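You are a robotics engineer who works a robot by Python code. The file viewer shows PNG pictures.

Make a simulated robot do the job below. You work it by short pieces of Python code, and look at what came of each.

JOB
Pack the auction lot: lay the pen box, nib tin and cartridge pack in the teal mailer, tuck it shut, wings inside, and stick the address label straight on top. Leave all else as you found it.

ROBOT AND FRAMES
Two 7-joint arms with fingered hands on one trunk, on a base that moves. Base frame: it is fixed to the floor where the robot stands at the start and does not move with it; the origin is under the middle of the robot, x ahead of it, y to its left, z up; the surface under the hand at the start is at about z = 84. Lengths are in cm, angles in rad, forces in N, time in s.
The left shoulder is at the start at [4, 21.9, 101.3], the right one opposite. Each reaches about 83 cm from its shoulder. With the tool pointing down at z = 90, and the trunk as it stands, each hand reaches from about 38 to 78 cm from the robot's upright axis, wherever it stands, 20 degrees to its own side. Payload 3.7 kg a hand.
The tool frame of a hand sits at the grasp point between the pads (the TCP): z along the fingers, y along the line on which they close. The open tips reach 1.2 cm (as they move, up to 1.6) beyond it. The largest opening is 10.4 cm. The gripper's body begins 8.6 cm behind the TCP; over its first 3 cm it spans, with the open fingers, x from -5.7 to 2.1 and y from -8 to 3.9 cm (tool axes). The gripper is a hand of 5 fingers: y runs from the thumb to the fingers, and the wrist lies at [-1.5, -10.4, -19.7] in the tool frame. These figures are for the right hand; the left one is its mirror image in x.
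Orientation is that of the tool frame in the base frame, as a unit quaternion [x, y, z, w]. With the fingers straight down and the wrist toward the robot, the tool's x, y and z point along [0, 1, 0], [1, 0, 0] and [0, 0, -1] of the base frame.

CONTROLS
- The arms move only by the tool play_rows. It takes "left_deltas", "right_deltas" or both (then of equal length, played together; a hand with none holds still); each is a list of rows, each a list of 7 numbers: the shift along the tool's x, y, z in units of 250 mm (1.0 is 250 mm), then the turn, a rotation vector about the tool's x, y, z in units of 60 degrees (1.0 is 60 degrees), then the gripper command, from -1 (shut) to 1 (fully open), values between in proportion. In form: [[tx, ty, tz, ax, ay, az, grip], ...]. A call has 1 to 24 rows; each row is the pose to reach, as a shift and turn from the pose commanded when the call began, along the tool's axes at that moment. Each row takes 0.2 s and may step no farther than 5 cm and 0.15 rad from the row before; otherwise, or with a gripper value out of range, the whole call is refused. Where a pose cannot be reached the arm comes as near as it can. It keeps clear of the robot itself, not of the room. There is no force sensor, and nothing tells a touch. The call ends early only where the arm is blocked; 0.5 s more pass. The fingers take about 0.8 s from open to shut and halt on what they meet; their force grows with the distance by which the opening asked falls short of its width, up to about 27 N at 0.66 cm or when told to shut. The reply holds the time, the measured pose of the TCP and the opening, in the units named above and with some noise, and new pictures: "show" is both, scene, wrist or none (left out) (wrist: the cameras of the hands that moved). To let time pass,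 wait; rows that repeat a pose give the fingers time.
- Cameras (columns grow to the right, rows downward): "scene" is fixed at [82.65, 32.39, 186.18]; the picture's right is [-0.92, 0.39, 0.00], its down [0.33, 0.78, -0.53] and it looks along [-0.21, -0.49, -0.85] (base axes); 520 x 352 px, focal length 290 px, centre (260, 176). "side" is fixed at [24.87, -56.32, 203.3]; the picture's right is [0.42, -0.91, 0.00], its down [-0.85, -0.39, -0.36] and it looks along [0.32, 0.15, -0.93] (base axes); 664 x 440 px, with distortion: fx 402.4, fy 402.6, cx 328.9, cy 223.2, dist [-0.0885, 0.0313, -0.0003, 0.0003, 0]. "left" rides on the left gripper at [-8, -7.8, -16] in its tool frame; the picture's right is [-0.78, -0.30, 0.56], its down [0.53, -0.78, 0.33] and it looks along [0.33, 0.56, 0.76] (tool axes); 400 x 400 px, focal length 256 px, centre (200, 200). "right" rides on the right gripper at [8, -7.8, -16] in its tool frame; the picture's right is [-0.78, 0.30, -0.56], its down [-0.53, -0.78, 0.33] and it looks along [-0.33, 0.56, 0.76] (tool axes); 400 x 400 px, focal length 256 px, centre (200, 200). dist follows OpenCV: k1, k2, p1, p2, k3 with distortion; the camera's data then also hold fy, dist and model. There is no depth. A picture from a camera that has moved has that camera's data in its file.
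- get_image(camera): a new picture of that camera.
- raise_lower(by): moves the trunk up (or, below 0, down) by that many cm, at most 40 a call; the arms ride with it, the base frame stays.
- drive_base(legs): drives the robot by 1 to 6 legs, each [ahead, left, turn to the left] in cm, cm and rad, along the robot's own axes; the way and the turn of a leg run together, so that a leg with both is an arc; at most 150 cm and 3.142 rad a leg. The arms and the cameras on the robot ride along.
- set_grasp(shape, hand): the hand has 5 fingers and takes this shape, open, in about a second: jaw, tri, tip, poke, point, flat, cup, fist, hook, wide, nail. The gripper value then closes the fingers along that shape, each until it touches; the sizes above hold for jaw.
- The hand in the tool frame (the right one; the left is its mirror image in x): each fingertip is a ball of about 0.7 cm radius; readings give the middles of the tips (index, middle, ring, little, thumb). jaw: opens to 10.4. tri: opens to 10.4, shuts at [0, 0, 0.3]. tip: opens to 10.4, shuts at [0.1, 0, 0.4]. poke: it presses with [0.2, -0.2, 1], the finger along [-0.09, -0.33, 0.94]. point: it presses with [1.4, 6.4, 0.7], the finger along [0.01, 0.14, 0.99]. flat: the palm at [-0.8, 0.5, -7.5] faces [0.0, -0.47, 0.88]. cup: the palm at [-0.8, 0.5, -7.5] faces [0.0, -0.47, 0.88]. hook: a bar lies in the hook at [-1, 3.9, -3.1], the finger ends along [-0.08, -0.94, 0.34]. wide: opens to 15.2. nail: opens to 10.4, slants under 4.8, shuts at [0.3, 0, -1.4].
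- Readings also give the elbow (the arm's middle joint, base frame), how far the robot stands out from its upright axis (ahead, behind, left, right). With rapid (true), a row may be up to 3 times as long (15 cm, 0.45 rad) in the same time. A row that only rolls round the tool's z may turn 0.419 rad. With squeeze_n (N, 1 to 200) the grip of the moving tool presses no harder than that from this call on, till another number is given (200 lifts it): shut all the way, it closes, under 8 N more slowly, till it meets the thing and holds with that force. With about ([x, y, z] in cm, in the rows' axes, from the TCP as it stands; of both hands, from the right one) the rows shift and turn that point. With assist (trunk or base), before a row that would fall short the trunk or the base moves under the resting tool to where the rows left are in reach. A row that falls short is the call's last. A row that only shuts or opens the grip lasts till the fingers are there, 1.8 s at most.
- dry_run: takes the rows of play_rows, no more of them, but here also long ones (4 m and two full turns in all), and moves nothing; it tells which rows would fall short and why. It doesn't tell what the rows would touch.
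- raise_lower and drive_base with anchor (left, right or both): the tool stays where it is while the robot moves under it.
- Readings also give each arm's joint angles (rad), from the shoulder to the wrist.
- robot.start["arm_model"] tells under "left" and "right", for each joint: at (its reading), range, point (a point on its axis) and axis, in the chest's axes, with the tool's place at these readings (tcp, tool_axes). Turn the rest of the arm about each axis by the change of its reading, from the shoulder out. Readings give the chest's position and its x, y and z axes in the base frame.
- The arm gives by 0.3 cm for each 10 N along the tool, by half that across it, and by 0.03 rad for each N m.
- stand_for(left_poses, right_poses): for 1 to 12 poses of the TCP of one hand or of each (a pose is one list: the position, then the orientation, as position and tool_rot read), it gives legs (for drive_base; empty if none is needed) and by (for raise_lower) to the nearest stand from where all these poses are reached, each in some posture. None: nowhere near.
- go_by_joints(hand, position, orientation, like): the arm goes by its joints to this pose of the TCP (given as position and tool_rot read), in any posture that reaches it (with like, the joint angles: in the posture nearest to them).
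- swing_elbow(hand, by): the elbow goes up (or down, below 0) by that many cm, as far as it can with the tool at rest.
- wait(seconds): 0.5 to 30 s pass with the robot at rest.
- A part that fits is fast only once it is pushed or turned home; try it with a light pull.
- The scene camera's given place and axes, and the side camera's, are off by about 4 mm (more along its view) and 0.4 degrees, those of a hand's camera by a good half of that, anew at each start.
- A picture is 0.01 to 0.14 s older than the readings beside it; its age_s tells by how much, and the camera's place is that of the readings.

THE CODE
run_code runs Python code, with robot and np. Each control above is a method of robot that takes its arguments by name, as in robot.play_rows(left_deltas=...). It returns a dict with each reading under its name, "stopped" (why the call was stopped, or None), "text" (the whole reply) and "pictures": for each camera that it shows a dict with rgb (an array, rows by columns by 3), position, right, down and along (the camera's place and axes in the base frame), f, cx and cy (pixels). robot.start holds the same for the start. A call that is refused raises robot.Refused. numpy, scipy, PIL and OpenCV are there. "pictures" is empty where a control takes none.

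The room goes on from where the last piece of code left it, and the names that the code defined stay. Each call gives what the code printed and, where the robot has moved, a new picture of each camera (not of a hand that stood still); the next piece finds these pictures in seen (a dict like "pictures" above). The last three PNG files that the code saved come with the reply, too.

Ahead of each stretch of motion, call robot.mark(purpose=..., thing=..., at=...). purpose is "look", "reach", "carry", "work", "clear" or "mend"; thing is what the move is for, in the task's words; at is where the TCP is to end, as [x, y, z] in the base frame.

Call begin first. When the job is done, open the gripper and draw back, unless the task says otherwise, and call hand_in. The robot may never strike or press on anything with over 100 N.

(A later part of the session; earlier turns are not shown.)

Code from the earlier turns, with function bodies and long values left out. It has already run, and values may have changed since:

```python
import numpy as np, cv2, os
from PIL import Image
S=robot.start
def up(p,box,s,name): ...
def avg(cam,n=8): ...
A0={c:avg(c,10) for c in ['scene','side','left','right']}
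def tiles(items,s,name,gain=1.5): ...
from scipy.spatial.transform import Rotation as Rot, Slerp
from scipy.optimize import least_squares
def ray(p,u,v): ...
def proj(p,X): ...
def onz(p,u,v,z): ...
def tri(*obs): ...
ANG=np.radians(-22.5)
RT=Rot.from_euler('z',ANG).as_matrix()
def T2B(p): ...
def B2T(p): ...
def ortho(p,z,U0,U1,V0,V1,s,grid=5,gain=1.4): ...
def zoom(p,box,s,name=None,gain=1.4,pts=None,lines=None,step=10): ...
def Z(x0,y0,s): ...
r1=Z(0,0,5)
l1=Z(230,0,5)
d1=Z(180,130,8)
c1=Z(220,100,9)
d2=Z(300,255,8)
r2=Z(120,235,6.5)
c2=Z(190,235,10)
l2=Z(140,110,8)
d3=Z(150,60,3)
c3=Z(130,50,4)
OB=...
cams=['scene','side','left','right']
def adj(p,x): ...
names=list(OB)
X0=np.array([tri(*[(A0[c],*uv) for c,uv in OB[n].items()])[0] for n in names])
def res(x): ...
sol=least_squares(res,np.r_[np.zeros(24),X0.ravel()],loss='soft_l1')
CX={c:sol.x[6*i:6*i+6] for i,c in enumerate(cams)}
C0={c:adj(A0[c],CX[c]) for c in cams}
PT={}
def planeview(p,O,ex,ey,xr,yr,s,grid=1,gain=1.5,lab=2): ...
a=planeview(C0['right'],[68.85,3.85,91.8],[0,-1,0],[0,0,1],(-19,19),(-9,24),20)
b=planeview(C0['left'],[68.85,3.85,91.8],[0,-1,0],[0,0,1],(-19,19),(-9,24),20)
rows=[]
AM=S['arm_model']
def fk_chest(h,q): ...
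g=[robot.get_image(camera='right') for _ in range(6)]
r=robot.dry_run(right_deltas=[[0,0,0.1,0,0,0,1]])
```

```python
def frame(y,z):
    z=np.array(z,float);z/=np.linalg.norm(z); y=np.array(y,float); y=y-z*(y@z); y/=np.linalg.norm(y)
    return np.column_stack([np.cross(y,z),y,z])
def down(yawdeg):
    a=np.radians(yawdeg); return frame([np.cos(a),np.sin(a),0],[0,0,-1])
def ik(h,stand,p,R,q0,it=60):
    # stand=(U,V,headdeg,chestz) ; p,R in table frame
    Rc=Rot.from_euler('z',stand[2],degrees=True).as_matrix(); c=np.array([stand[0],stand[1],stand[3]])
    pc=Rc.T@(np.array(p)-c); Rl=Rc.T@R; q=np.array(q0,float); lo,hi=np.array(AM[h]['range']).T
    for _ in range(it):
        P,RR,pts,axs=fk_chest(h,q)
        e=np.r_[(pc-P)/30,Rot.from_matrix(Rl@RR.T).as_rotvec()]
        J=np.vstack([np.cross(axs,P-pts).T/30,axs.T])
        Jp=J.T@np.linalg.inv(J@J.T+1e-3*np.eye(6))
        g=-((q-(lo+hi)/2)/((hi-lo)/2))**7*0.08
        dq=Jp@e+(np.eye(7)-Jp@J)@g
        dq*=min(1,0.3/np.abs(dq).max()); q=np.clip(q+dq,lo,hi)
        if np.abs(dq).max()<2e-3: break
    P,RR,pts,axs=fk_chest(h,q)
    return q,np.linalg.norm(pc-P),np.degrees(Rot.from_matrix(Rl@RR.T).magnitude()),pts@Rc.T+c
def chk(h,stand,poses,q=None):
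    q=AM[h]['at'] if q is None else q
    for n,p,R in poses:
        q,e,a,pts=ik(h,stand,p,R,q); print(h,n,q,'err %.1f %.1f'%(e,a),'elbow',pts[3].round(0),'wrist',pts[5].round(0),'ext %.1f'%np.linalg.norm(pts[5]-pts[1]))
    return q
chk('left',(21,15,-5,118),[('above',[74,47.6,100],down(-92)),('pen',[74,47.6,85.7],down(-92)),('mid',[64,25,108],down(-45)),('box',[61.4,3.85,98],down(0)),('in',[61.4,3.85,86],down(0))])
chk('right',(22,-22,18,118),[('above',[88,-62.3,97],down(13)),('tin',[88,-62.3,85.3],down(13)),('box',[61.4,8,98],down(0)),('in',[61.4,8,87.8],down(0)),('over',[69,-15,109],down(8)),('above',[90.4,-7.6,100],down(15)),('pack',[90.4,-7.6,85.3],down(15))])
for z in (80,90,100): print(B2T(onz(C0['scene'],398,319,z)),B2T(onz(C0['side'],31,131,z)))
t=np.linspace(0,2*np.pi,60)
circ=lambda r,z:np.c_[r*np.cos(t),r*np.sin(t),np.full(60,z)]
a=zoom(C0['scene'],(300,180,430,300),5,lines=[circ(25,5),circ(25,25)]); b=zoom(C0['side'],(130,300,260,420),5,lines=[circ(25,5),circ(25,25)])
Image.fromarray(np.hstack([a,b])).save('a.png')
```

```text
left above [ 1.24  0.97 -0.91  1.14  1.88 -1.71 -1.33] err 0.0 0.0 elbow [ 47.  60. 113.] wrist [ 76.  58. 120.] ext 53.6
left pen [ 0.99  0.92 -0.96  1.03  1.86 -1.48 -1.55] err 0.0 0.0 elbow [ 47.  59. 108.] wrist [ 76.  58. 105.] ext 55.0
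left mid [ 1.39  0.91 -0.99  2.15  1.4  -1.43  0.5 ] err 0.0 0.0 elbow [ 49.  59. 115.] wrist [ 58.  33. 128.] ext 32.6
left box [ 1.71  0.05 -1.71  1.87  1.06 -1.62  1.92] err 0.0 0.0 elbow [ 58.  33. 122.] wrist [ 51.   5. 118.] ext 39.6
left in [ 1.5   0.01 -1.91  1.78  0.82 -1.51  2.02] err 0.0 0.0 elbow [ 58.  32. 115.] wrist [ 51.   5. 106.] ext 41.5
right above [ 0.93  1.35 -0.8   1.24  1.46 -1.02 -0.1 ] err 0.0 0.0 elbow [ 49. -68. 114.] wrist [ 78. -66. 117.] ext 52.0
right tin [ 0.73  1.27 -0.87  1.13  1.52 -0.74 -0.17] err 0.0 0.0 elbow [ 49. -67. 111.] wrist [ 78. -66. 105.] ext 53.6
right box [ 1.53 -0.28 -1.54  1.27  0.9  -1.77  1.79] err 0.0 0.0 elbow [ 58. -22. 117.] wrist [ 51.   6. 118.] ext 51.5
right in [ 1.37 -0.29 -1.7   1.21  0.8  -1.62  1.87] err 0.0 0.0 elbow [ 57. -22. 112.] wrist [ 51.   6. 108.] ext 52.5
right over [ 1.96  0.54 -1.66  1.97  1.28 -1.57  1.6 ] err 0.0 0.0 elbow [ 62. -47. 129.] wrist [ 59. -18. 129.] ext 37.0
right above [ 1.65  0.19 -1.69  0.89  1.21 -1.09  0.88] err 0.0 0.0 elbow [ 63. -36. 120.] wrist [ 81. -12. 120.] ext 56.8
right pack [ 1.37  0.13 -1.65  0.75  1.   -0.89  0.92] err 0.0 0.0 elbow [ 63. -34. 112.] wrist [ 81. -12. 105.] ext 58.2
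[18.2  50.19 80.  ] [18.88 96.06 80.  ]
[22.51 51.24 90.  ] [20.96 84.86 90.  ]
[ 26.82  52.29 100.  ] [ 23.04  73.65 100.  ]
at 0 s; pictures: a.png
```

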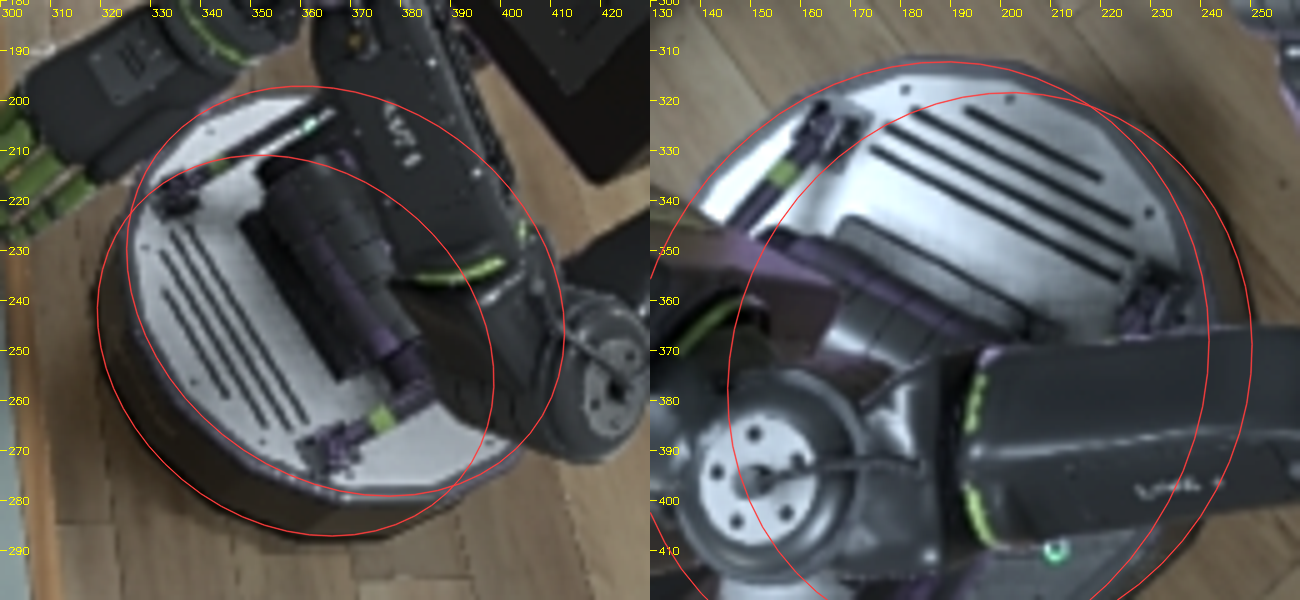

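```python
LAST={'r':S}
CMD={}; GR={'left':1.0,'right':1.0}
def meas(h,r=None):
    r=r or LAST['r']
    return B2T(r[h+'_position']), RT.T@Rot.from_quat(r[h+'_tool_rot']).as_matrix()
def sync(*hs):
    for h in hs or ('left','right'): CMD[h]=meas(h)
def stand(r=None):
    r=r or LAST['r']; c=B2T(r['chest position']); ax=np.array(r['chest axes'][0])
    return (c[0],c[1],np.degrees(np.arctan2(ax[1],ax[0])-ANG),c[2])
def report(r,hs=('left','right')):
    print('t',r.get('time'),'stopped',r['stopped'],'stand',np.round(stand(r),1))
    for h in hs:
        p,R=meas(h,r); s=''
        if h in CMD: s='dp %s da %.1f'%(p-CMD[h][0],np.degrees(Rot.from_matrix(R@CMD[h][1].T).magnitude()))
        print(' ',h,p,s,'w',r[h+'_grip_width'],'elbow',B2T(r[h+'_elbow']).round(0),'q',np.round(r[h+'_joint angles'],2))
def leg_to(U,V,hd):
    s=stand(); Rc=Rot.from_euler('z',s[2],degrees=True).as_matrix()[:2,:2]
    d=Rc.T@(np.array([U,V])-s[:2]); th=np.radians(hd-s[2])
    if abs(th)>1e-4:
        M=np.array([[np.sin(th),-(1-np.cos(th))],[1-np.cos(th),np.sin(th)]])/th; d=np.linalg.solve(M,d)
    return [float(d[0]),float(d[1]),float(th)]
def mark(purpose,thing,at): robot.mark(purpose=purpose,thing=thing,at=[float(x) for x in T2B(at)])
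def rows_of(h,poses):
    p0,R0=CMD[h]
    return [[*map(float,R0.T@(np.array(p)-p0)/25),*map(float,Rot.from_matrix(R0.T@R).as_rotvec()/np.radians(60)),float(np.clip(g,-1,1))] for p,R,g in poses]
def g_of(w): return 2*w/10.4-1
def dense(h,wps,blend=4.0,start=None):
    # wps: list of (p,R,g) ; polyline with rounded corners, densely sampled
    p0,R0=CMD[h] if start is None else start[:2]; W=[(np.array(p0,float),R0,GR[h] if start is None else start[2])]
    for p,R,g in wps: W.append((np.array(p,float),W[-1][1] if R is None else R,W[-1][2] if g is None else g))
    P=[];Q=[];G=[]
    for a,b in zip(W[:-1],W[1:]):
        rv=Rot.from_matrix(b[1]@a[1].T).as_rotvec(); n=max(2,int(max(np.linalg.norm(b[0]-a[0]),np.linalg.norm(rv)*30)/0.1))
        t=np.arange(n)/n
        P.append(a[0]+np.outer(t,b[0]-a[0])); Q.append((Rot.from_rotvec(np.outer(t,rv))*Rot.from_matrix(a[1])).as_quat()); G.append(a[2]+t*(b[2]-a[2]))
    P=np.vstack(P+[W[-1][0][None]]);Q=np.vstack(Q+[Rot.from_matrix(W[-1][1]).as_quat()[None]]);G=np.r_[np.concatenate(G),W[-1][2]]
    for i in range(1,len(Q)):
        if Q[i]@Q[i-1]<0: Q[i]*=-1
    k=min(int(blend/0.1),len(P)-2)
    if k>0 and len(W)>2:
        def sm(A):
            B=np.concatenate([2*A[0]-A[k:0:-1],A,2*A[-1]-A[-2:-k-2:-1]]); w=np.hanning(2*k+3)[1:-1]; w/=w.sum()
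            return np.stack([np.convolve(B[:,j],w,'valid') for j in range(A.shape[1])],1)
        P=sm(P);Q=sm(Q);Q/=np.linalg.norm(Q,axis=1)[:,None]
    return P,Q,G
def timed(D,v=4.0,w=0.13,n=None,ease=(0.45,0.3)):
    P,Q,G=D; r=Rot.from_quat(Q)
    c=np.r_[0,np.cumsum(np.maximum(np.linalg.norm(np.diff(P,axis=0),axis=1)/v,(r[1:]*r[:-1].inv()).magnitude()/w)+1e-9)]
    def prof(n):
        i=np.arange(n); return np.minimum(1,np.minimum(ease[0]+i*0.35,ease[1]+(n-1-i)*0.3))
    if n is None:
        n=1
        while prof(n).sum()<c[-1]: n+=1
    s=np.cumsum(prof(n)); s=s/s[-1]*c[-1]; idx=np.clip(np.searchsorted(c,s-1e-9),0,len(P)-1); idx[-1]=len(P)-1
    return [(P[i],r[i].as_matrix(),G[i]) for i in idx]
def path(h,wps,v=4.0,w=0.13,n=None,blend=4.0,ease=(0.45,0.3),start=None): return timed(dense(h,wps,blend,start),v,w,n,ease)
def dry(**ps):
    n=max(len(p) for p in ps.values()); idx=np.unique(np.round(np.linspace(0,n-1,min(n,24))).astype(int))
    r=robot.dry_run(**{h+'_deltas':rows_of(h,[p[min(i,len(p)-1)] for i in idx]) for h,p in ps.items()}); print(n,'rows;',r['text'].split('\n')[0] if r['text'].startswith('every') else r['text']); return r['text'].startswith('every')
def play(show='none',quiet=False,opts={},**ps):
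    n=max(len(p) for p in ps.values()); ps={h:list(p)+[p[-1]]*(n-len(p)) for h,p in ps.items()}
    k=int(np.ceil(n/24)); cuts=np.round(np.linspace(0,n,k+1)).astype(int)
    for a,b in zip(cuts[:-1],cuts[1:]):
        kw={h+'_deltas':rows_of(h,p[a:b]) for h,p in ps.items()}
        if show!='none' and b==n: kw['show']=show
        r=robot.play_rows(**kw,**opts); LAST['r']=r
        for h,p in ps.items(): CMD[h]=(np.array(p[b-1][0],float),p[b-1][1]); GR[h]=p[b-1][2]
        if r['stopped']:
            print(r['text']); report(r,tuple(ps)); raise RuntimeError('stopped')
    if not quiet: report(r,tuple(ps))
    return r
def grip(h,g,**opts): return play(opts=opts,**{h:[(CMD[h][0],CMD[h][1],g)]})
mark('reach','pen box',[74.1,47.6,85.7])
r=robot.raise_lower(by=16); LAST['r']=r; report(r)
leg=leg_to(21,15,-5); print(leg)
r=robot.drive_base(legs=[leg]); LAST['r']=r; sync(); report(r); print(r['text'])
```

```text
t 2.6 stopped None stand [  0.4  -0.2  22.5 117. ]
  left [ 47.91  23.54 123.49]  w 10.34 elbow [ 22.  37. 124.] q [ 1.74  0.15 -0.86  1.38  0.92 -2.01  0.9 ]
  right [ 55.37 -18.14 125.53]  w 10.36 elbow [ 38. -37. 121.] q [ 1.7   1.04 -0.68  1.64  1.33 -2.01  0.43]
[22.91826585565751, 11.95063503927367, -0.4799655442984406]
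t 5.1 stopped None stand [ 21.1  14.8  -5.9 116.9]
  left [ 74.36  12.97 123.65] dp [0. 0. 0.] da 0.0 w 10.34 elbow [ 58.  37. 123.] q [ 1.74  0.15 -0.86  1.37  0.92 -2.01  0.89]
  right [ 60.95 -27.33 125.57] dp [0. 0. 0.] da 0.0 w 10.36 elbow [ 37. -36. 121.] q [ 1.7   1.04 -0.68  1.64  1.33 -2.01  0.43]
time: 5.1
left_position: [73.66, -16.47, 123.65]
left_tool_rot: [0.86, 0.511, 0.0, -0.002]
left_grip_width: 10.34
left_shape: jaw
left_fingertips: [[-0.55, 5.81, 0.3], [1.11, 5.87, 0.38], [2.75, 6.07, -0.05], [4.33, 5.72, -1.85], [0.03, -5.91, 0.16]]
left_joint angles: [1.737, 0.15, -0.86, 1.374, 0.916, -2.012, 0.894]
left_elbow: [68.05, 11.49, 123.33]
right_position: [45.85, -48.57, 125.57]
right_tool_rot: [0.859, 0.512, 0.001, -0.001]
right_grip_width: 10.36
right_shape: jaw
right_fingertips: [[0.6, 5.85, 0.34], [-1.07, 5.91, 0.35], [-2.81, 5.88, -0.07], [-4.35, 5.69, -1.92], [-0.08, -5.89, 0.21]]
right_joint angles: [1.703, 1.04, -0.679, 1.642, 1.326, -2.014, 0.433]
right_elbow: [20.18, -46.93, 120.92]
trunk travel left (down, up): [-40.7, 6.4]
robot x, y, heading: [24.99, 5.83, -0.493]
stands out: [61.0, 33.8, 32.5, 56.3]
chest position: [25.13, 5.64, 116.93]
chest axes: [[0.8795, -0.4759, -0.0028], [0.4759, 0.8795, 0.0015], [0.0017, -0.0026, 1.0]]
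at 5 s; pictures: scene, right, left, side
```

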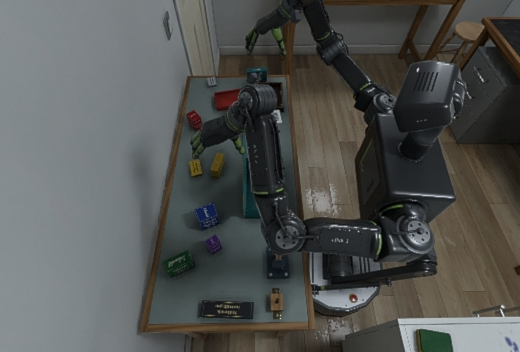

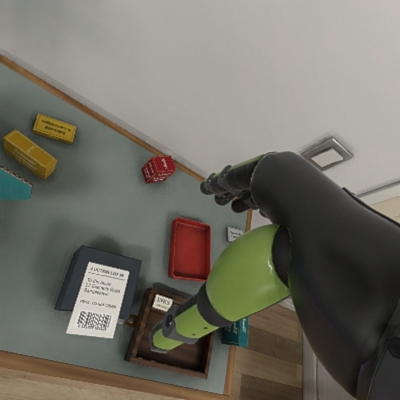

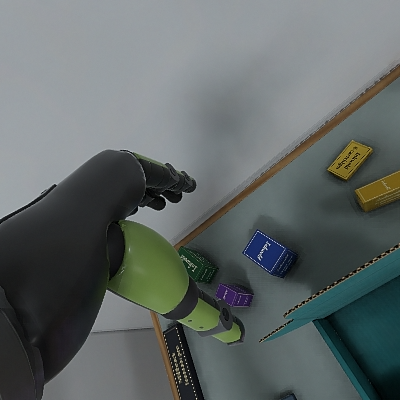

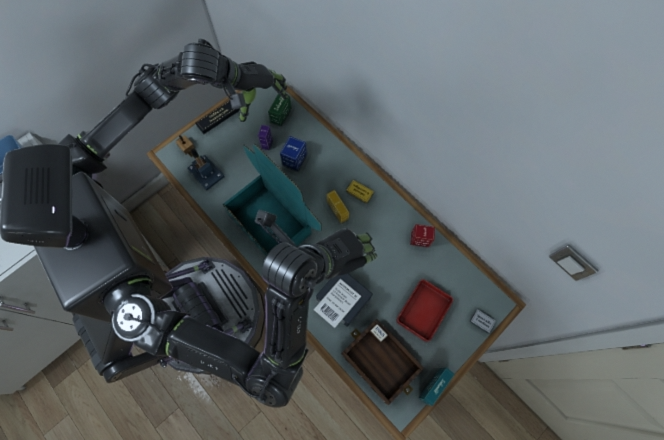

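```python
# hand-camera corrections in the camera's own axes
def camR(p): return np.column_stack([p['right'],p['down'],p['along']])
HC={c:(camR(A0[c]).T@CX[c][:3],camR(A0[c]).T@CX[c][3:]) for c in ['left','right']}
def cam(c,n=4):
    p=avg(c,n)
    if c in HC: return adj(p,np.r_[camR(p)@HC[c][0],camR(p)@HC[c][1]])
    return adj(p,CX[c])
def rect(c,yaw,a,b,z):
    d=np.array([np.cos(np.radians(yaw)),np.sin(np.radians(yaw))]); e=np.array([-d[1],d[0]])
    return T2B([[*(np.array(c)+i*a/2*d+j*b/2*e),z] for i,j in [(1,1),(1,-1),(-1,-1),(-1,1),(1,1)]])
PEN=rect((74.1,47.6),-2.4,16.3,4.8,86.4); PACK=rect((90.45,-7.65),15.5,4.4,7.7,85.3); TIN=rect((87.95,-62.3),13.5,4.4,6.2,85.3)
LAB=T2B([PT[k] for k in ['lab_BL','lab_BR','lab_FR','lab_FL','lab_BL']])
R1=cam('right');L1=cam('left')
zoom(R1,(0,100,260,370),4.5,'a.png',gain=1.2,lines=[PACK,TIN,LAB])
zoom(L1,(140,120,400,400),4.3,'b.png',gain=1.2,lines=[PACK,PEN,rect((61.45,3.85),0,14.8,23,91.8)])
p1=path('left',[([74,38,114],down(-60),g_of(8.5)),([74.1,47.6,102],down(-92.4),g_of(7.4)),([74.1,47.6,94],None,None)],blend=6)
dry(left=p1+path('left',[([74.1,47.6,85.7],None,None)],start=p1[-1]))
```

```text
20 rows; every row is in reach
at 5 s; pictures: scene, side, a.png, b.png
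```

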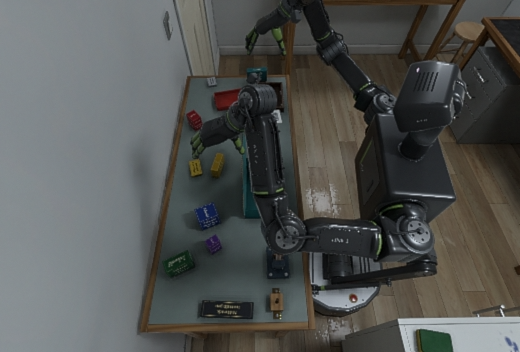

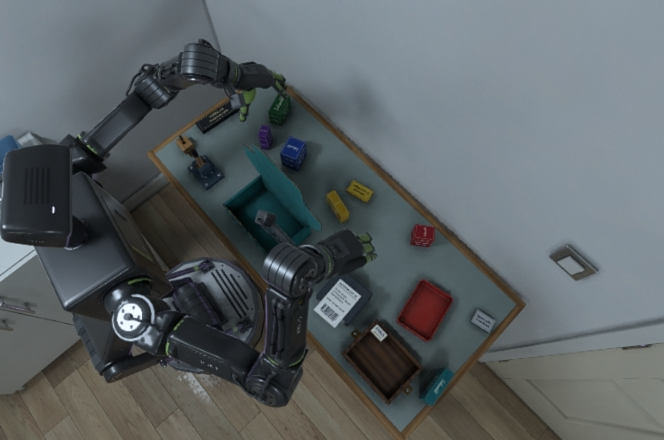

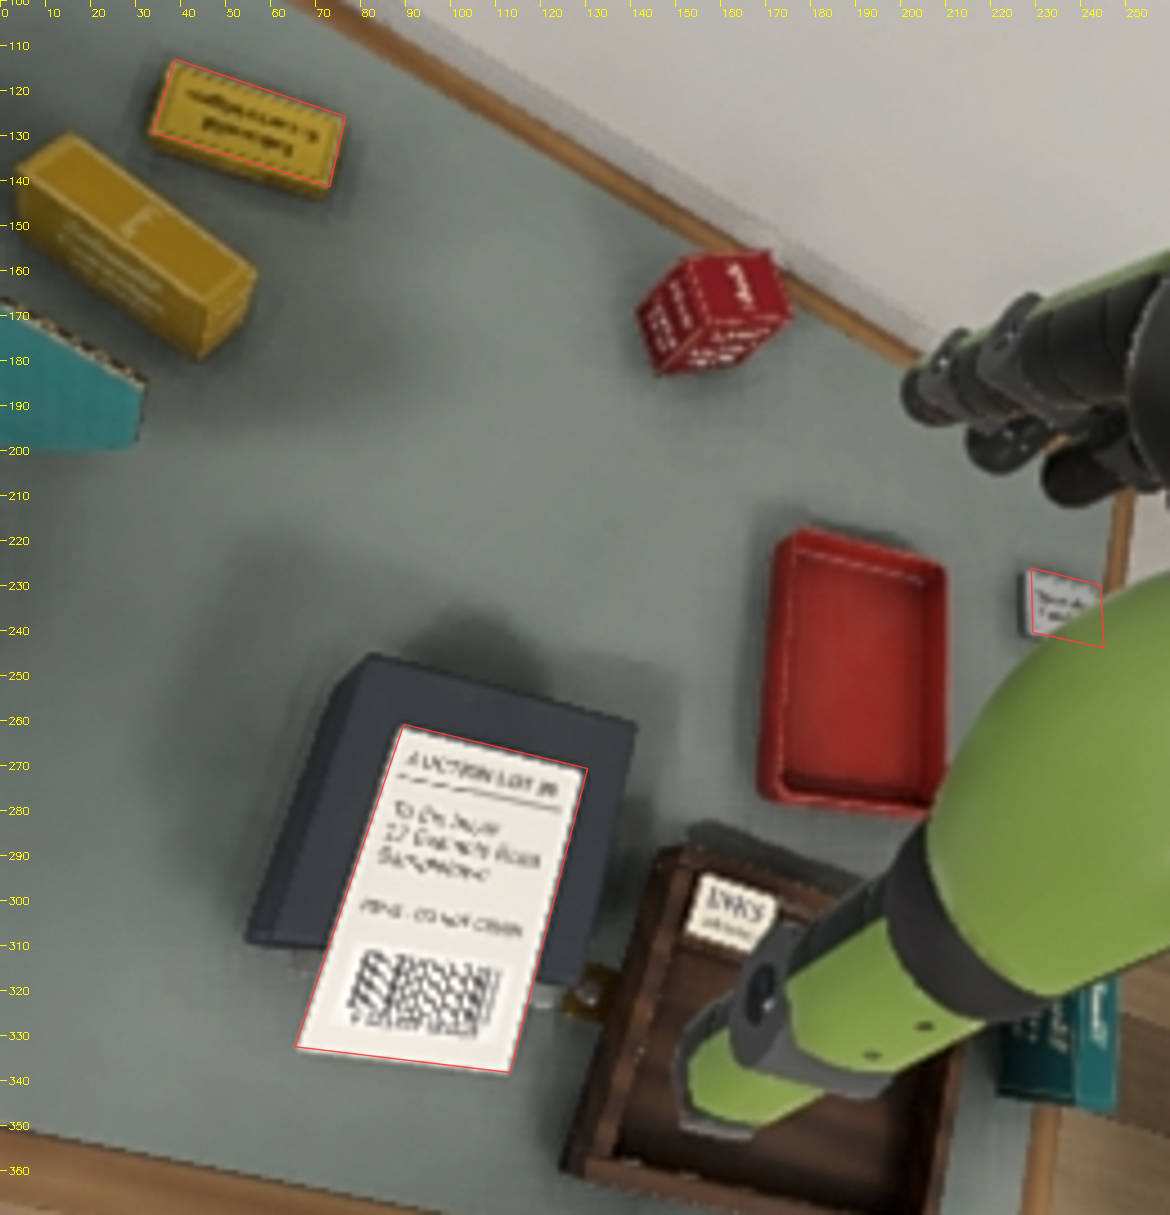

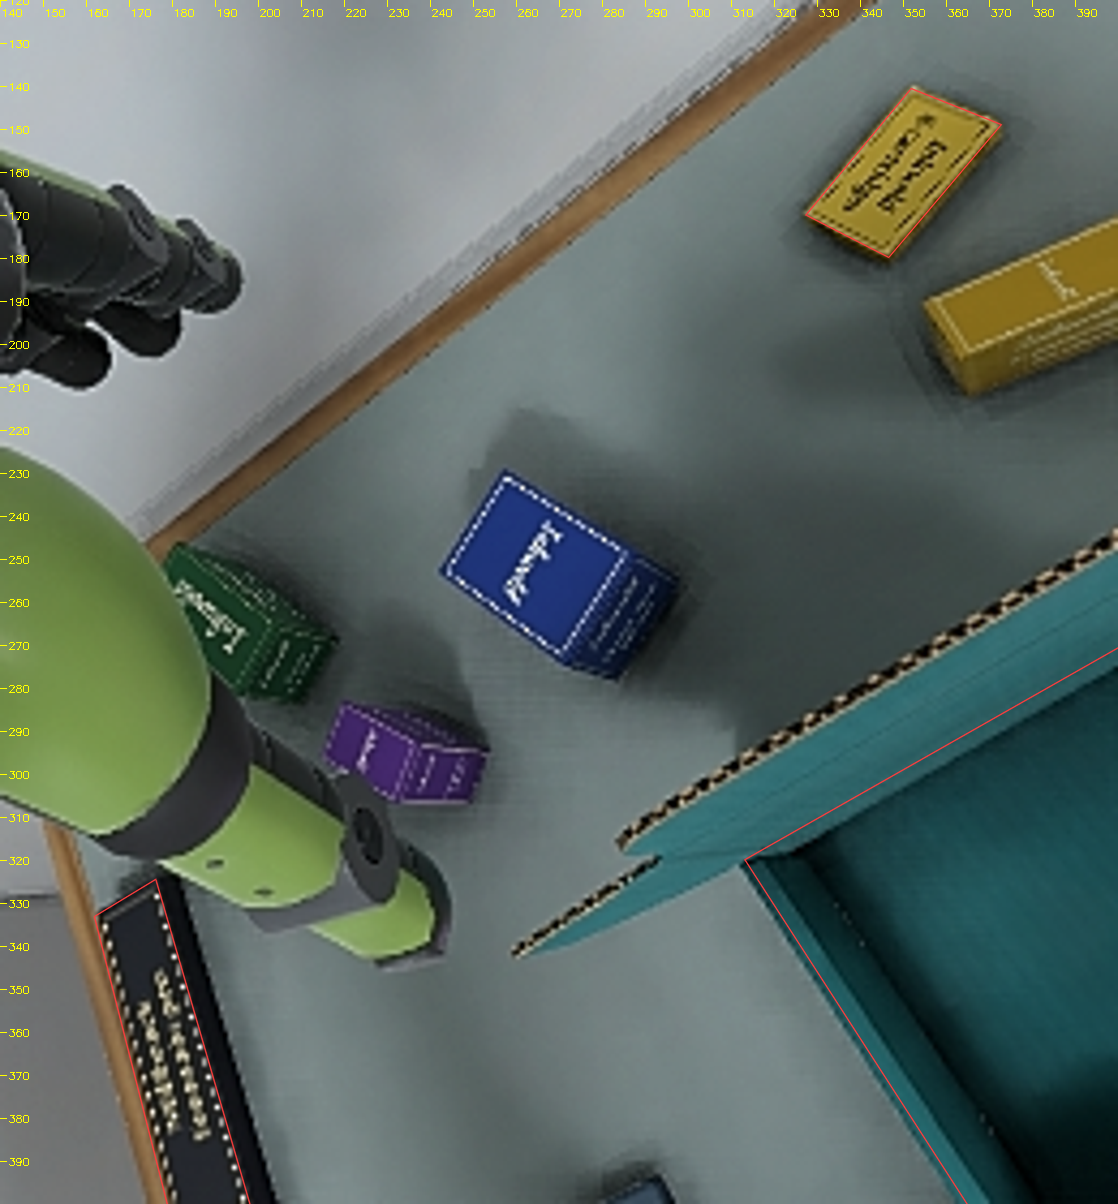

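```python
mark('reach','pen box',[74.1,47.6,85.6])
p1=path('left',[([74,38,114],down(-60),g_of(8.5)),([74.1,47.6,102],down(-92.4),g_of(7.4)),([74.1,47.6,85.6],None,None)],blend=6,v=4.4,ease=(0.45,0.15))
r=play(left=p1); print(r['left_fingertips'])
r=grip('left',-1,squeeze_n=14); print(r['left_fingertips'])
```

```text
t 9.2 stopped None stand [ 21.1  15.   -5.9 117.2]
  left [73.74 47.72 85.47] dp [-0.36  0.12 -0.13] da 0.4 w 7.4 elbow [ 46.  59. 105.] q [ 0.89  0.92 -0.74  1.08  1.75 -1.56 -1.52]
[[-0.61, 4.39, 0.46], [1.05, 4.41, 0.31], [2.72, 4.47, 0.05], [4.22, 4.19, -1.19], [0.02, -4.48, 0.29]]
t 11.6 stopped None stand [ 21.1  15.   -5.9 117.2]
  left [73.84 47.7  85.46] dp [-0.26  0.1  -0.14] da 0.4 w 4.15 elbow [ 46.  59. 105.] q [ 0.88  0.92 -0.74  1.09  1.75 -1.56 -1.51]
[[-0.59, 2.74, 0.45], [1.06, 2.61, 0.41], [2.88, 2.65, -0.04], [4.24, 3.89, -1.21], [-0.1, -3.02, 0.27]]
at 12 s; pictures: scene, left, side
```

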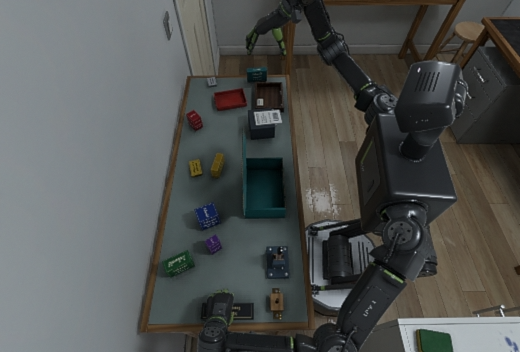

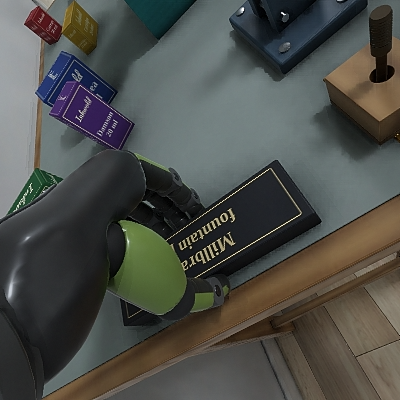

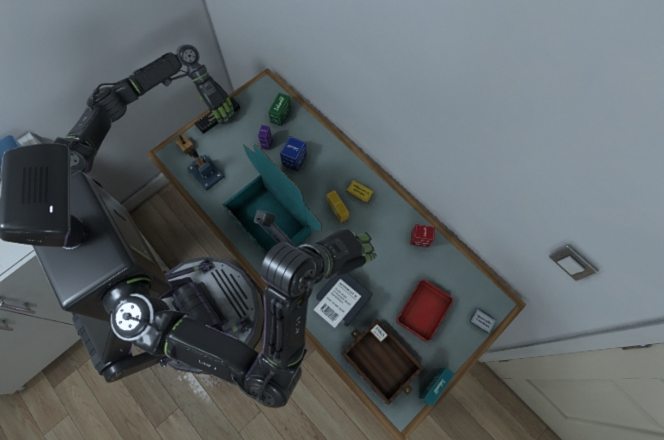

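```python
L2=cam('left')
zoom(L2,(100,130,340,350),5,'a.png',gain=1.5,lines=[PEN,rect((74.1,47.6),-2.4,16.3,4.8,84.1)])
Image.fromarray(ortho(L2,86.4,62,86,41,55,35,1,1.5)).save('b.png')
p,R=meas('left')
a=planeview(cam('side'),p,R[:,1],-R[:,2],(-18,10),(-3,27),25)
Image.fromarray(a).save('c.png')
```

```text
at 12 s; pictures: a.png, b.png, c.png
```

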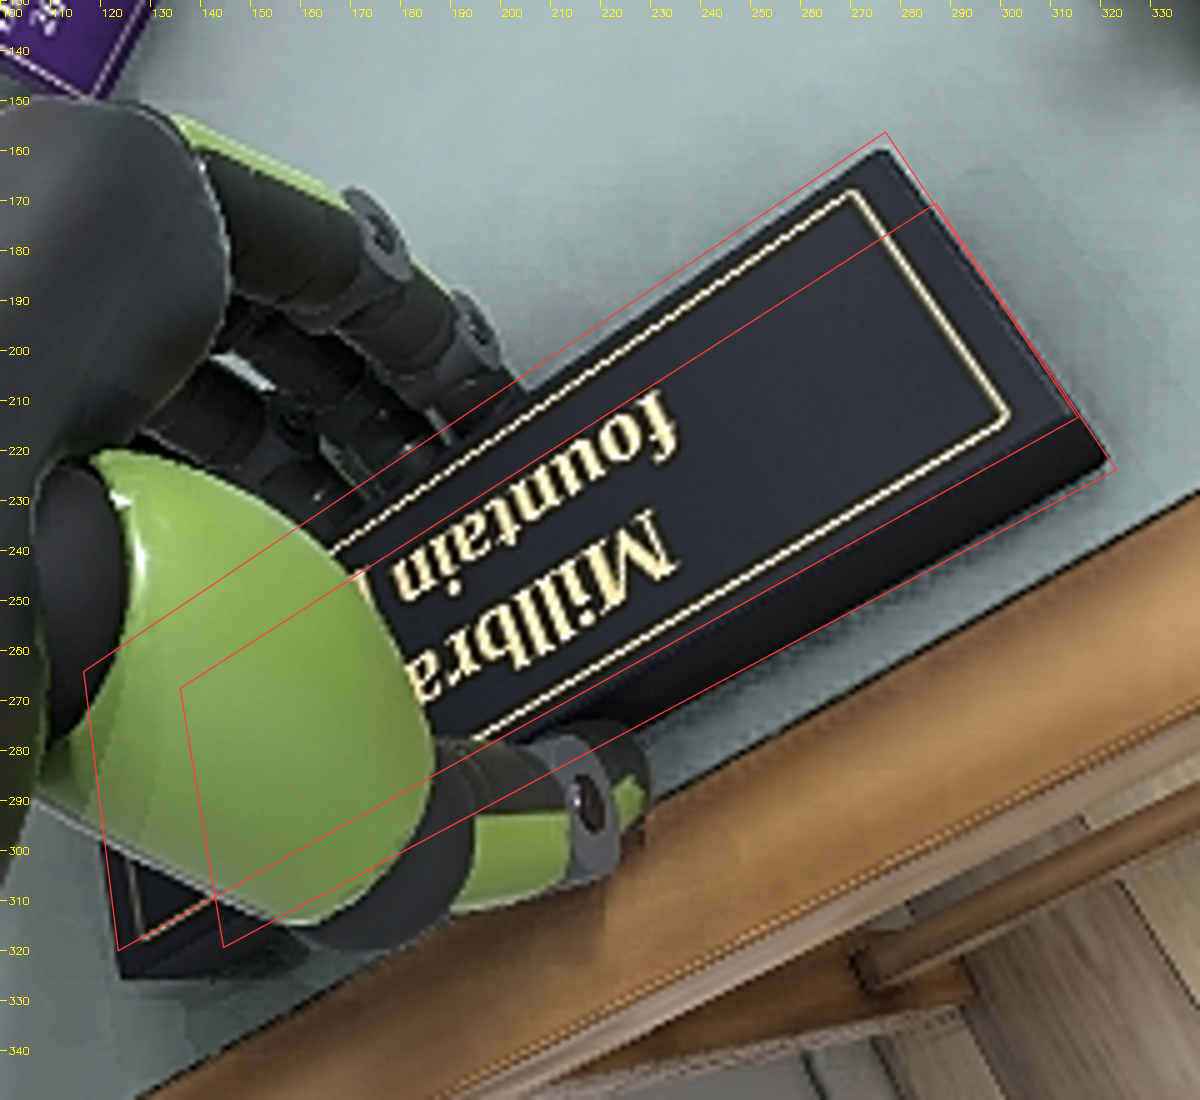

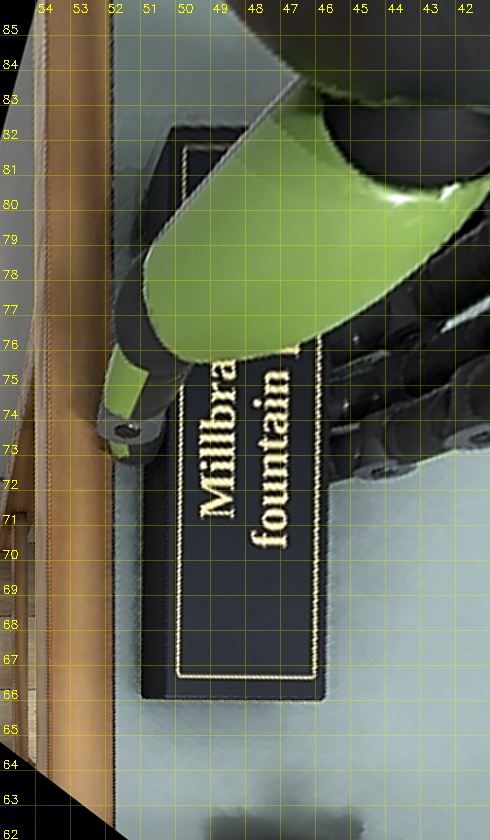

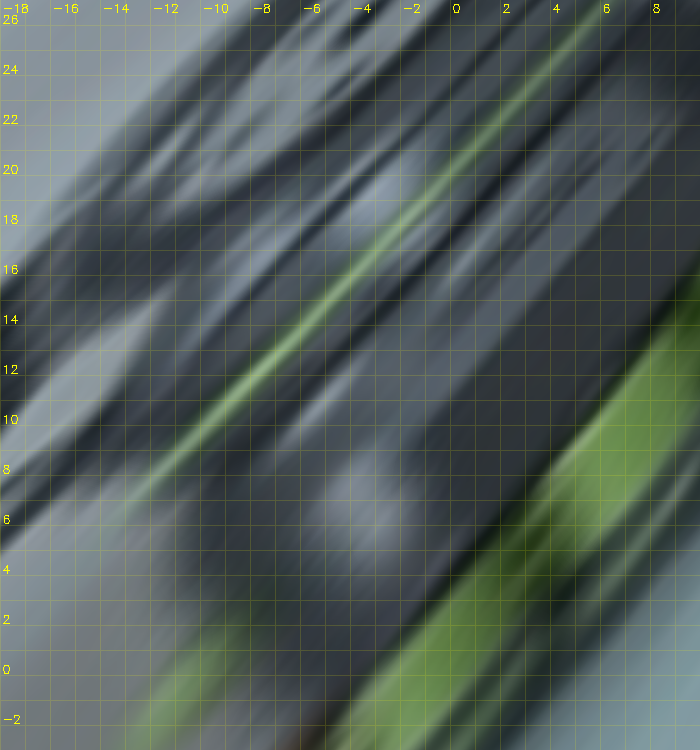

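```python
p,R=meas('left')
a=planeview(L2,p-1.2*R[:,0],R[:,1],-R[:,2],(-9,9),(-2,13),38,lab=1)
p0,R0_=meas('left',S)
b=planeview(C0['left'],p0-1.2*R0_[:,0],R0_[:,1],-R0_[:,2],(-9,9),(-2,13),38,lab=1)
Image.fromarray(np.hstack([a,b])).save('a.png')
print(B2T(onz(C0['scene'],0,0,84))*0)
```

```text
[ 0. -0.  0.]
at 12 s; pictures: a.png
```

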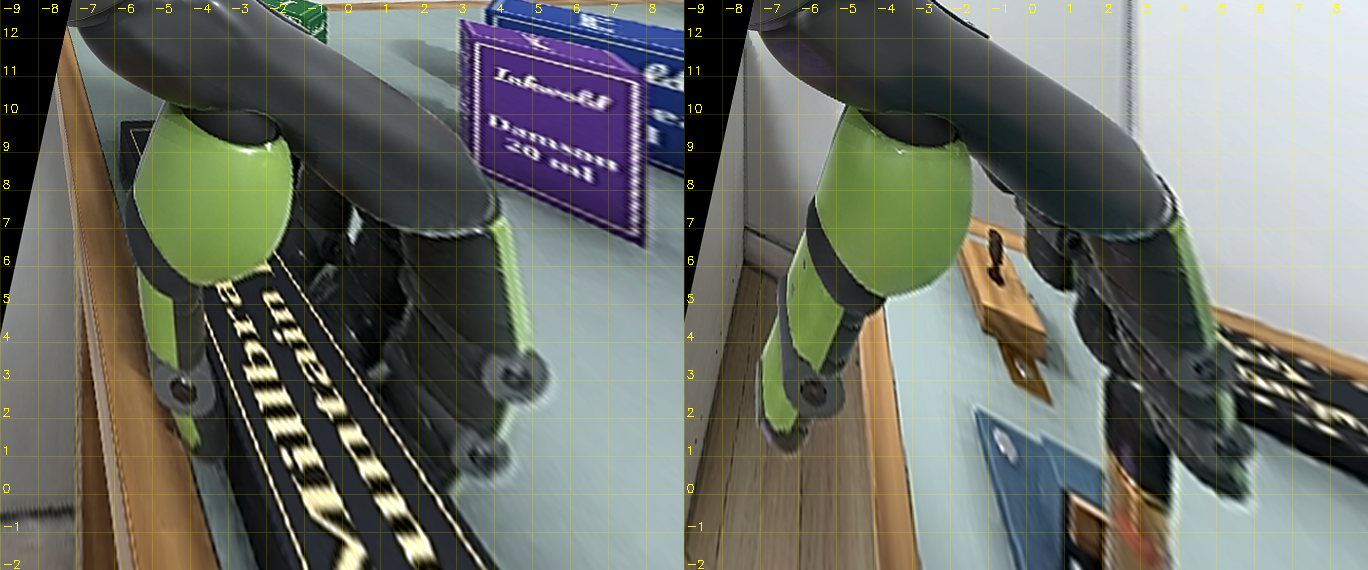

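```python
mark('carry','pen box',[61.6,3.55,85.9])
p1=path('left',[([74.1,47.6,98],None,None),([66,41,107],down(-52),None),([60.3,24,107],down(-10),None),([61.2,4.5,103],down(-1.6),None),([61.6,3.55,94.5],down(-1.6),None)],blend=6,v=4.2,ease=(0.35,0.2))
if dry(left=p1): r=play(left=p1); print(r['left_fingertips'])
def mailer_lines(c=(61.45,3.85),yaw=0):
    return [rect(c,yaw,14.8,23,91.8),rect(c,yaw,14.2,21.2,91.8),rect(c,yaw,14.2,21.2,84.4)]
L3=cam('left'); p,R=meas('left')
zoom(L3,(0,0,400,400),2.8,'a.png',gain=1.5,lines=mailer_lines()+[rect(p[:2]+[-0.2,0.3],90,16.3,4.5,p[2]+0.94)],step=20)
```

```text
23 rows; every row is in reach
t 17.4 stopped None stand [ 21.   14.7  -5.9 117. ]
  left [61.4   3.52 94.8 ] dp [-0.2  -0.03  0.3 ] da 0.0 w 4.11 elbow [ 59.  34. 118.] q [ 1.61  0.08 -1.68  1.9   0.96 -1.66  1.89]
[[-0.59, 2.74, 0.45], [1.06, 2.61, 0.41], [2.88, 2.65, -0.04], [4.33, 3.62, -1.13], [0.04, -2.99, 0.28]]
at 17 s; pictures: scene, left, side, a.png
```

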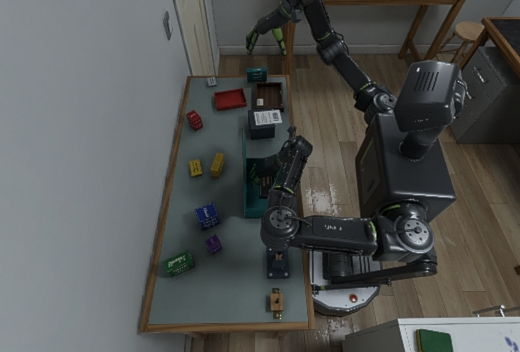

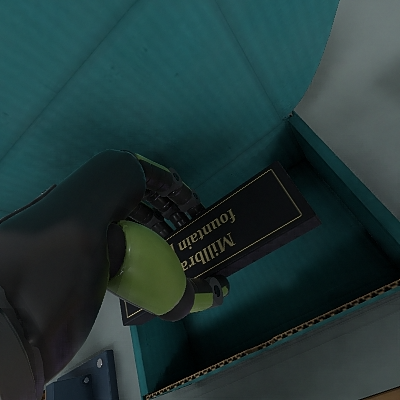

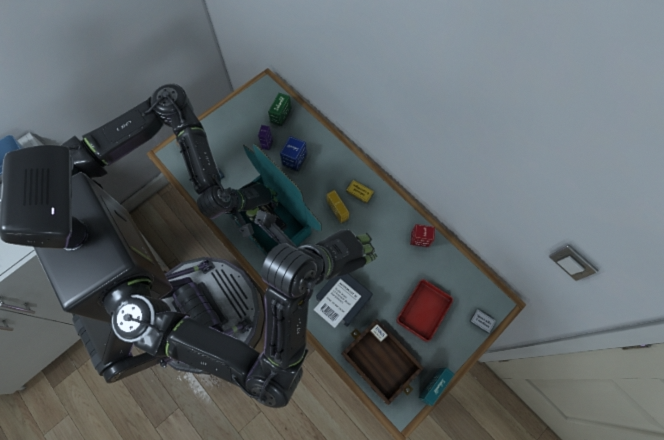

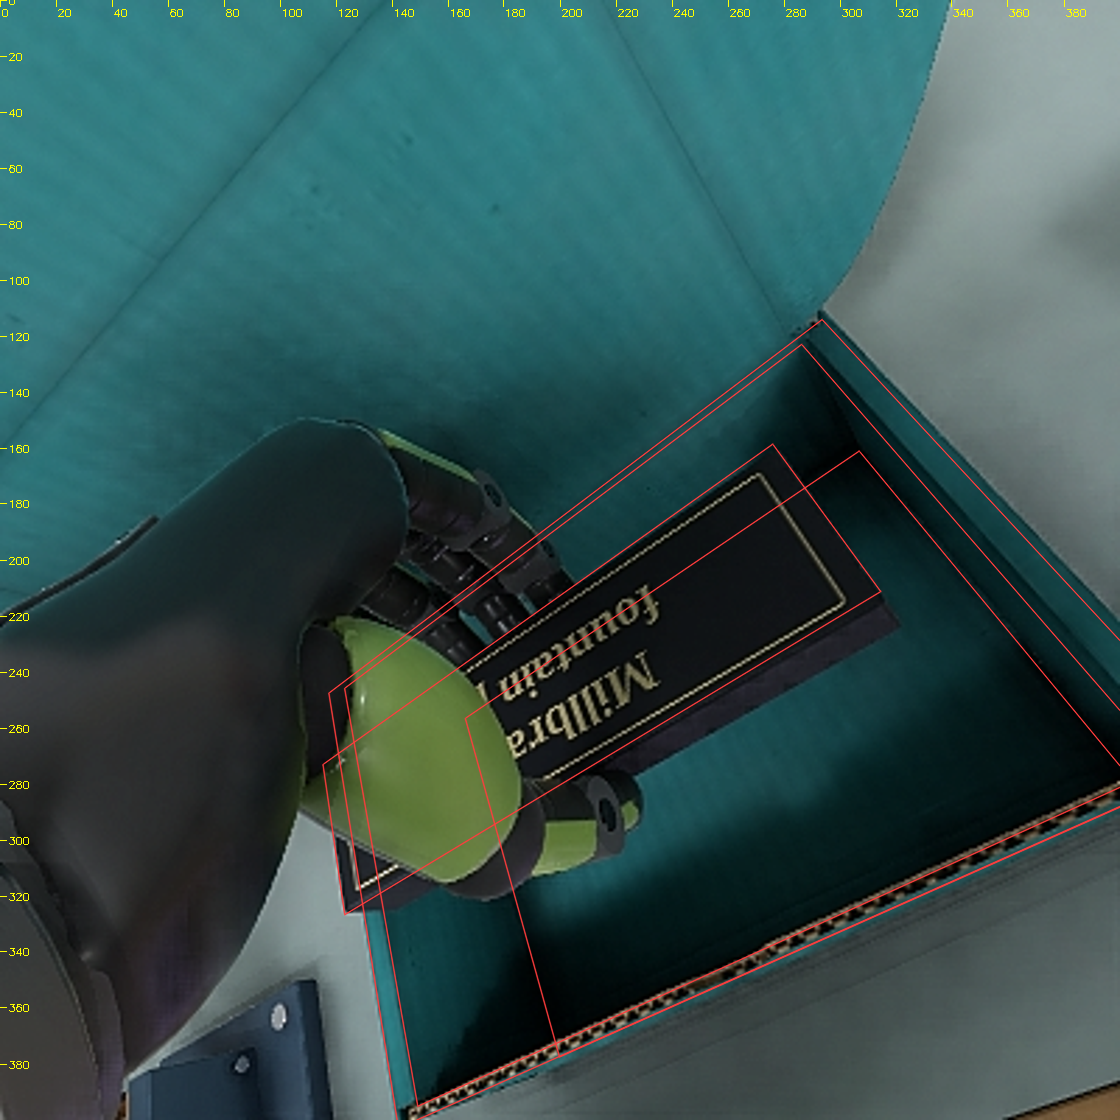

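```python
r=play(left=path('left',[([61.7,3.55,85.6],None,None)],v=3,ease=(0.5,0.15)))
z=meas('left')[0][2]
if z<86.05:
    mark('clear','pen box',[61.5,3.55,97])
    r=grip('left',g_of(5.9)); print(r['left_fingertips'])
    L4=cam('left'); zoom(L4,(0,0,400,400),2.8,'a.png',gain=1.8,lines=mailer_lines()+[rect((61.3,3.85),90,16.3,4.5,86.7)],step=20)
```

```text
t 19.0 stopped None stand [ 21.   14.7  -5.9 117.3]
  left [61.49  3.5  85.75] dp [-0.21 -0.05  0.15] da 0.1 w 4.11 elbow [ 58.  33. 113.] q [ 1.46  0.05 -1.85  1.82  0.77 -1.55  1.96]
t 20.2 stopped None stand [ 21.   14.7  -5.9 117.3]
  left [61.52  3.54 85.76] dp [-0.18 -0.01  0.16] da 0.0 w 6.03 elbow [ 58.  33. 113.] q [ 1.46  0.05 -1.85  1.82  0.78 -1.55  1.96]
[[-0.62, 3.74, 0.42], [1.03, 3.72, 0.42], [2.77, 3.7, 0.04], [4.3, 4.04, -1.19], [0.02, -3.76, 0.28]]
at 20 s; pictures: scene, left, side, a.png
```

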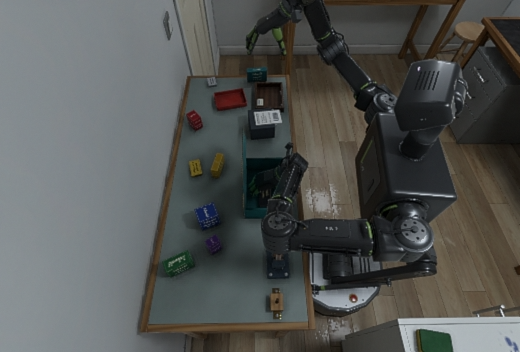

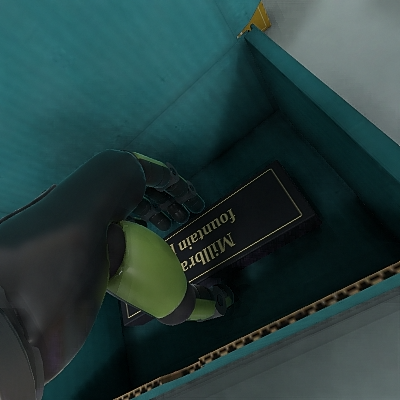

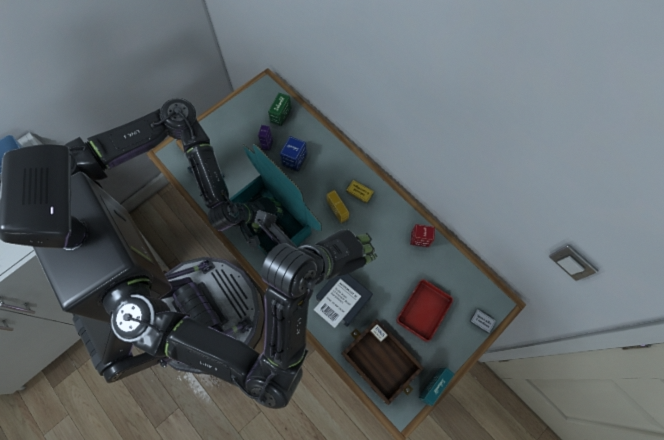

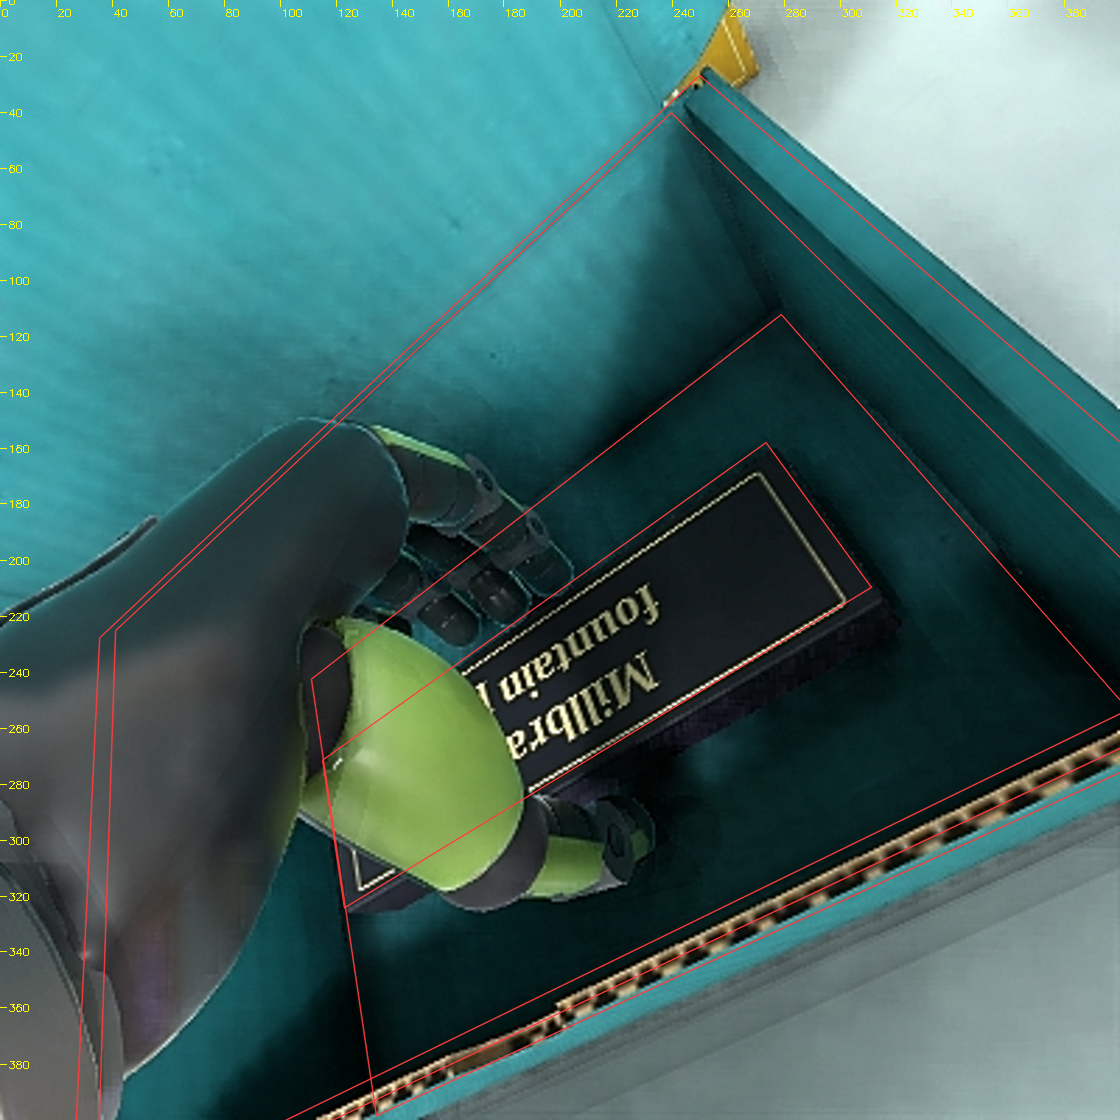

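```python
def Rz(d): return Rot.from_euler('z',d,degrees=True).as_matrix()
def wingR(h,alpha,beta):
    sg=1 if h=='left' else -1
    b=np.radians(beta); R=frame([1,0,0],[0,-sg*np.cos(b),-np.sin(b)])
    return Rz(sg*alpha)@R
s=stand(); park=np.r_[np.array(s[:2])+(Rz(s[2])@[42,34,0])[:2],110]; print(park)
p1=path('left',[([61.5,3.55,99],None,None),([58,14,108],None,None),([58,30,111],Rz(s[2])@wingR('left',0,62),None),(park,Rz(s[2])@wingR('left',0,45),None)],blend=6,v=4.4)
mark('clear','pen box',park)
if dry(left=p1): r=play(left=p1)
st=(23,-19,19,117)
chk('right',st,[('above',[88,-62.3,97],down(13)),('tin',[88,-62.3,85.3],down(13)),('box',[61.4,8,98],down(0)),('in',[61.4,8,87.8],down(0)),('over',[69,-15,109],down(8)),('above',[90.4,-7.6,100],down(15)),('pack',[90.4,-7.6,85.3],down(15))])
```

```text
[ 66.29  44.18 110.  ]
16 rows; every row is in reach
t 24.6 stopped None stand [ 20.8  15.   -5.9 117.1]
  left [ 65.94  44.05 109.94] dp [-0.35 -0.13 -0.06] da 0.5 w 6.02 elbow [ 29.  68. 118.] q [ 1.55  1.67 -1.36  1.91  2.16 -0.91  0.39]
right above [ 0.94  1.44 -0.84  1.21  1.58 -1.   -0.19] err 0.0 0.0 elbow [ 49. -66. 115.] wrist [ 78. -66. 117.] ext 52.4
right tin [ 0.74  1.36 -0.94  1.12  1.69 -0.7  -0.28] err 0.0 0.0 elbow [ 50. -65. 112.] wrist [ 78. -66. 105.] ext 53.8
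right box [ 1.65 -0.17 -1.63  1.47  1.06 -1.75  1.93] err 0.0 0.0 elbow [ 60. -21. 120.] wrist [ 51.   6. 118.] ext 48.0
right in [ 1.49 -0.2  -1.8   1.42  0.93 -1.62  2.02] err 0.0 0.0 elbow [ 60. -21. 114.] wrist [ 51.   6. 108.] ext 49.0
right over [ 2.03  0.65 -1.68  2.08  1.33 -1.57  1.61] err 0.0 0.0 elbow [ 62. -47. 129.] wrist [ 59. -18. 129.] ext 34.4
right above [ 1.69  0.34 -1.7   1.1   1.2  -1.12  0.95] err 0.0 0.0 elbow [ 65. -37. 120.] wrist [ 81. -12. 120.] ext 54.1
right pack [ 1.39  0.3  -1.66  1.01  0.95 -0.95  1.03] err 0.0 0.0 elbow [ 65. -36. 111.] wrist [ 81. -12. 105.] ext 55.3
at 25 s; pictures: scene, left, side
```

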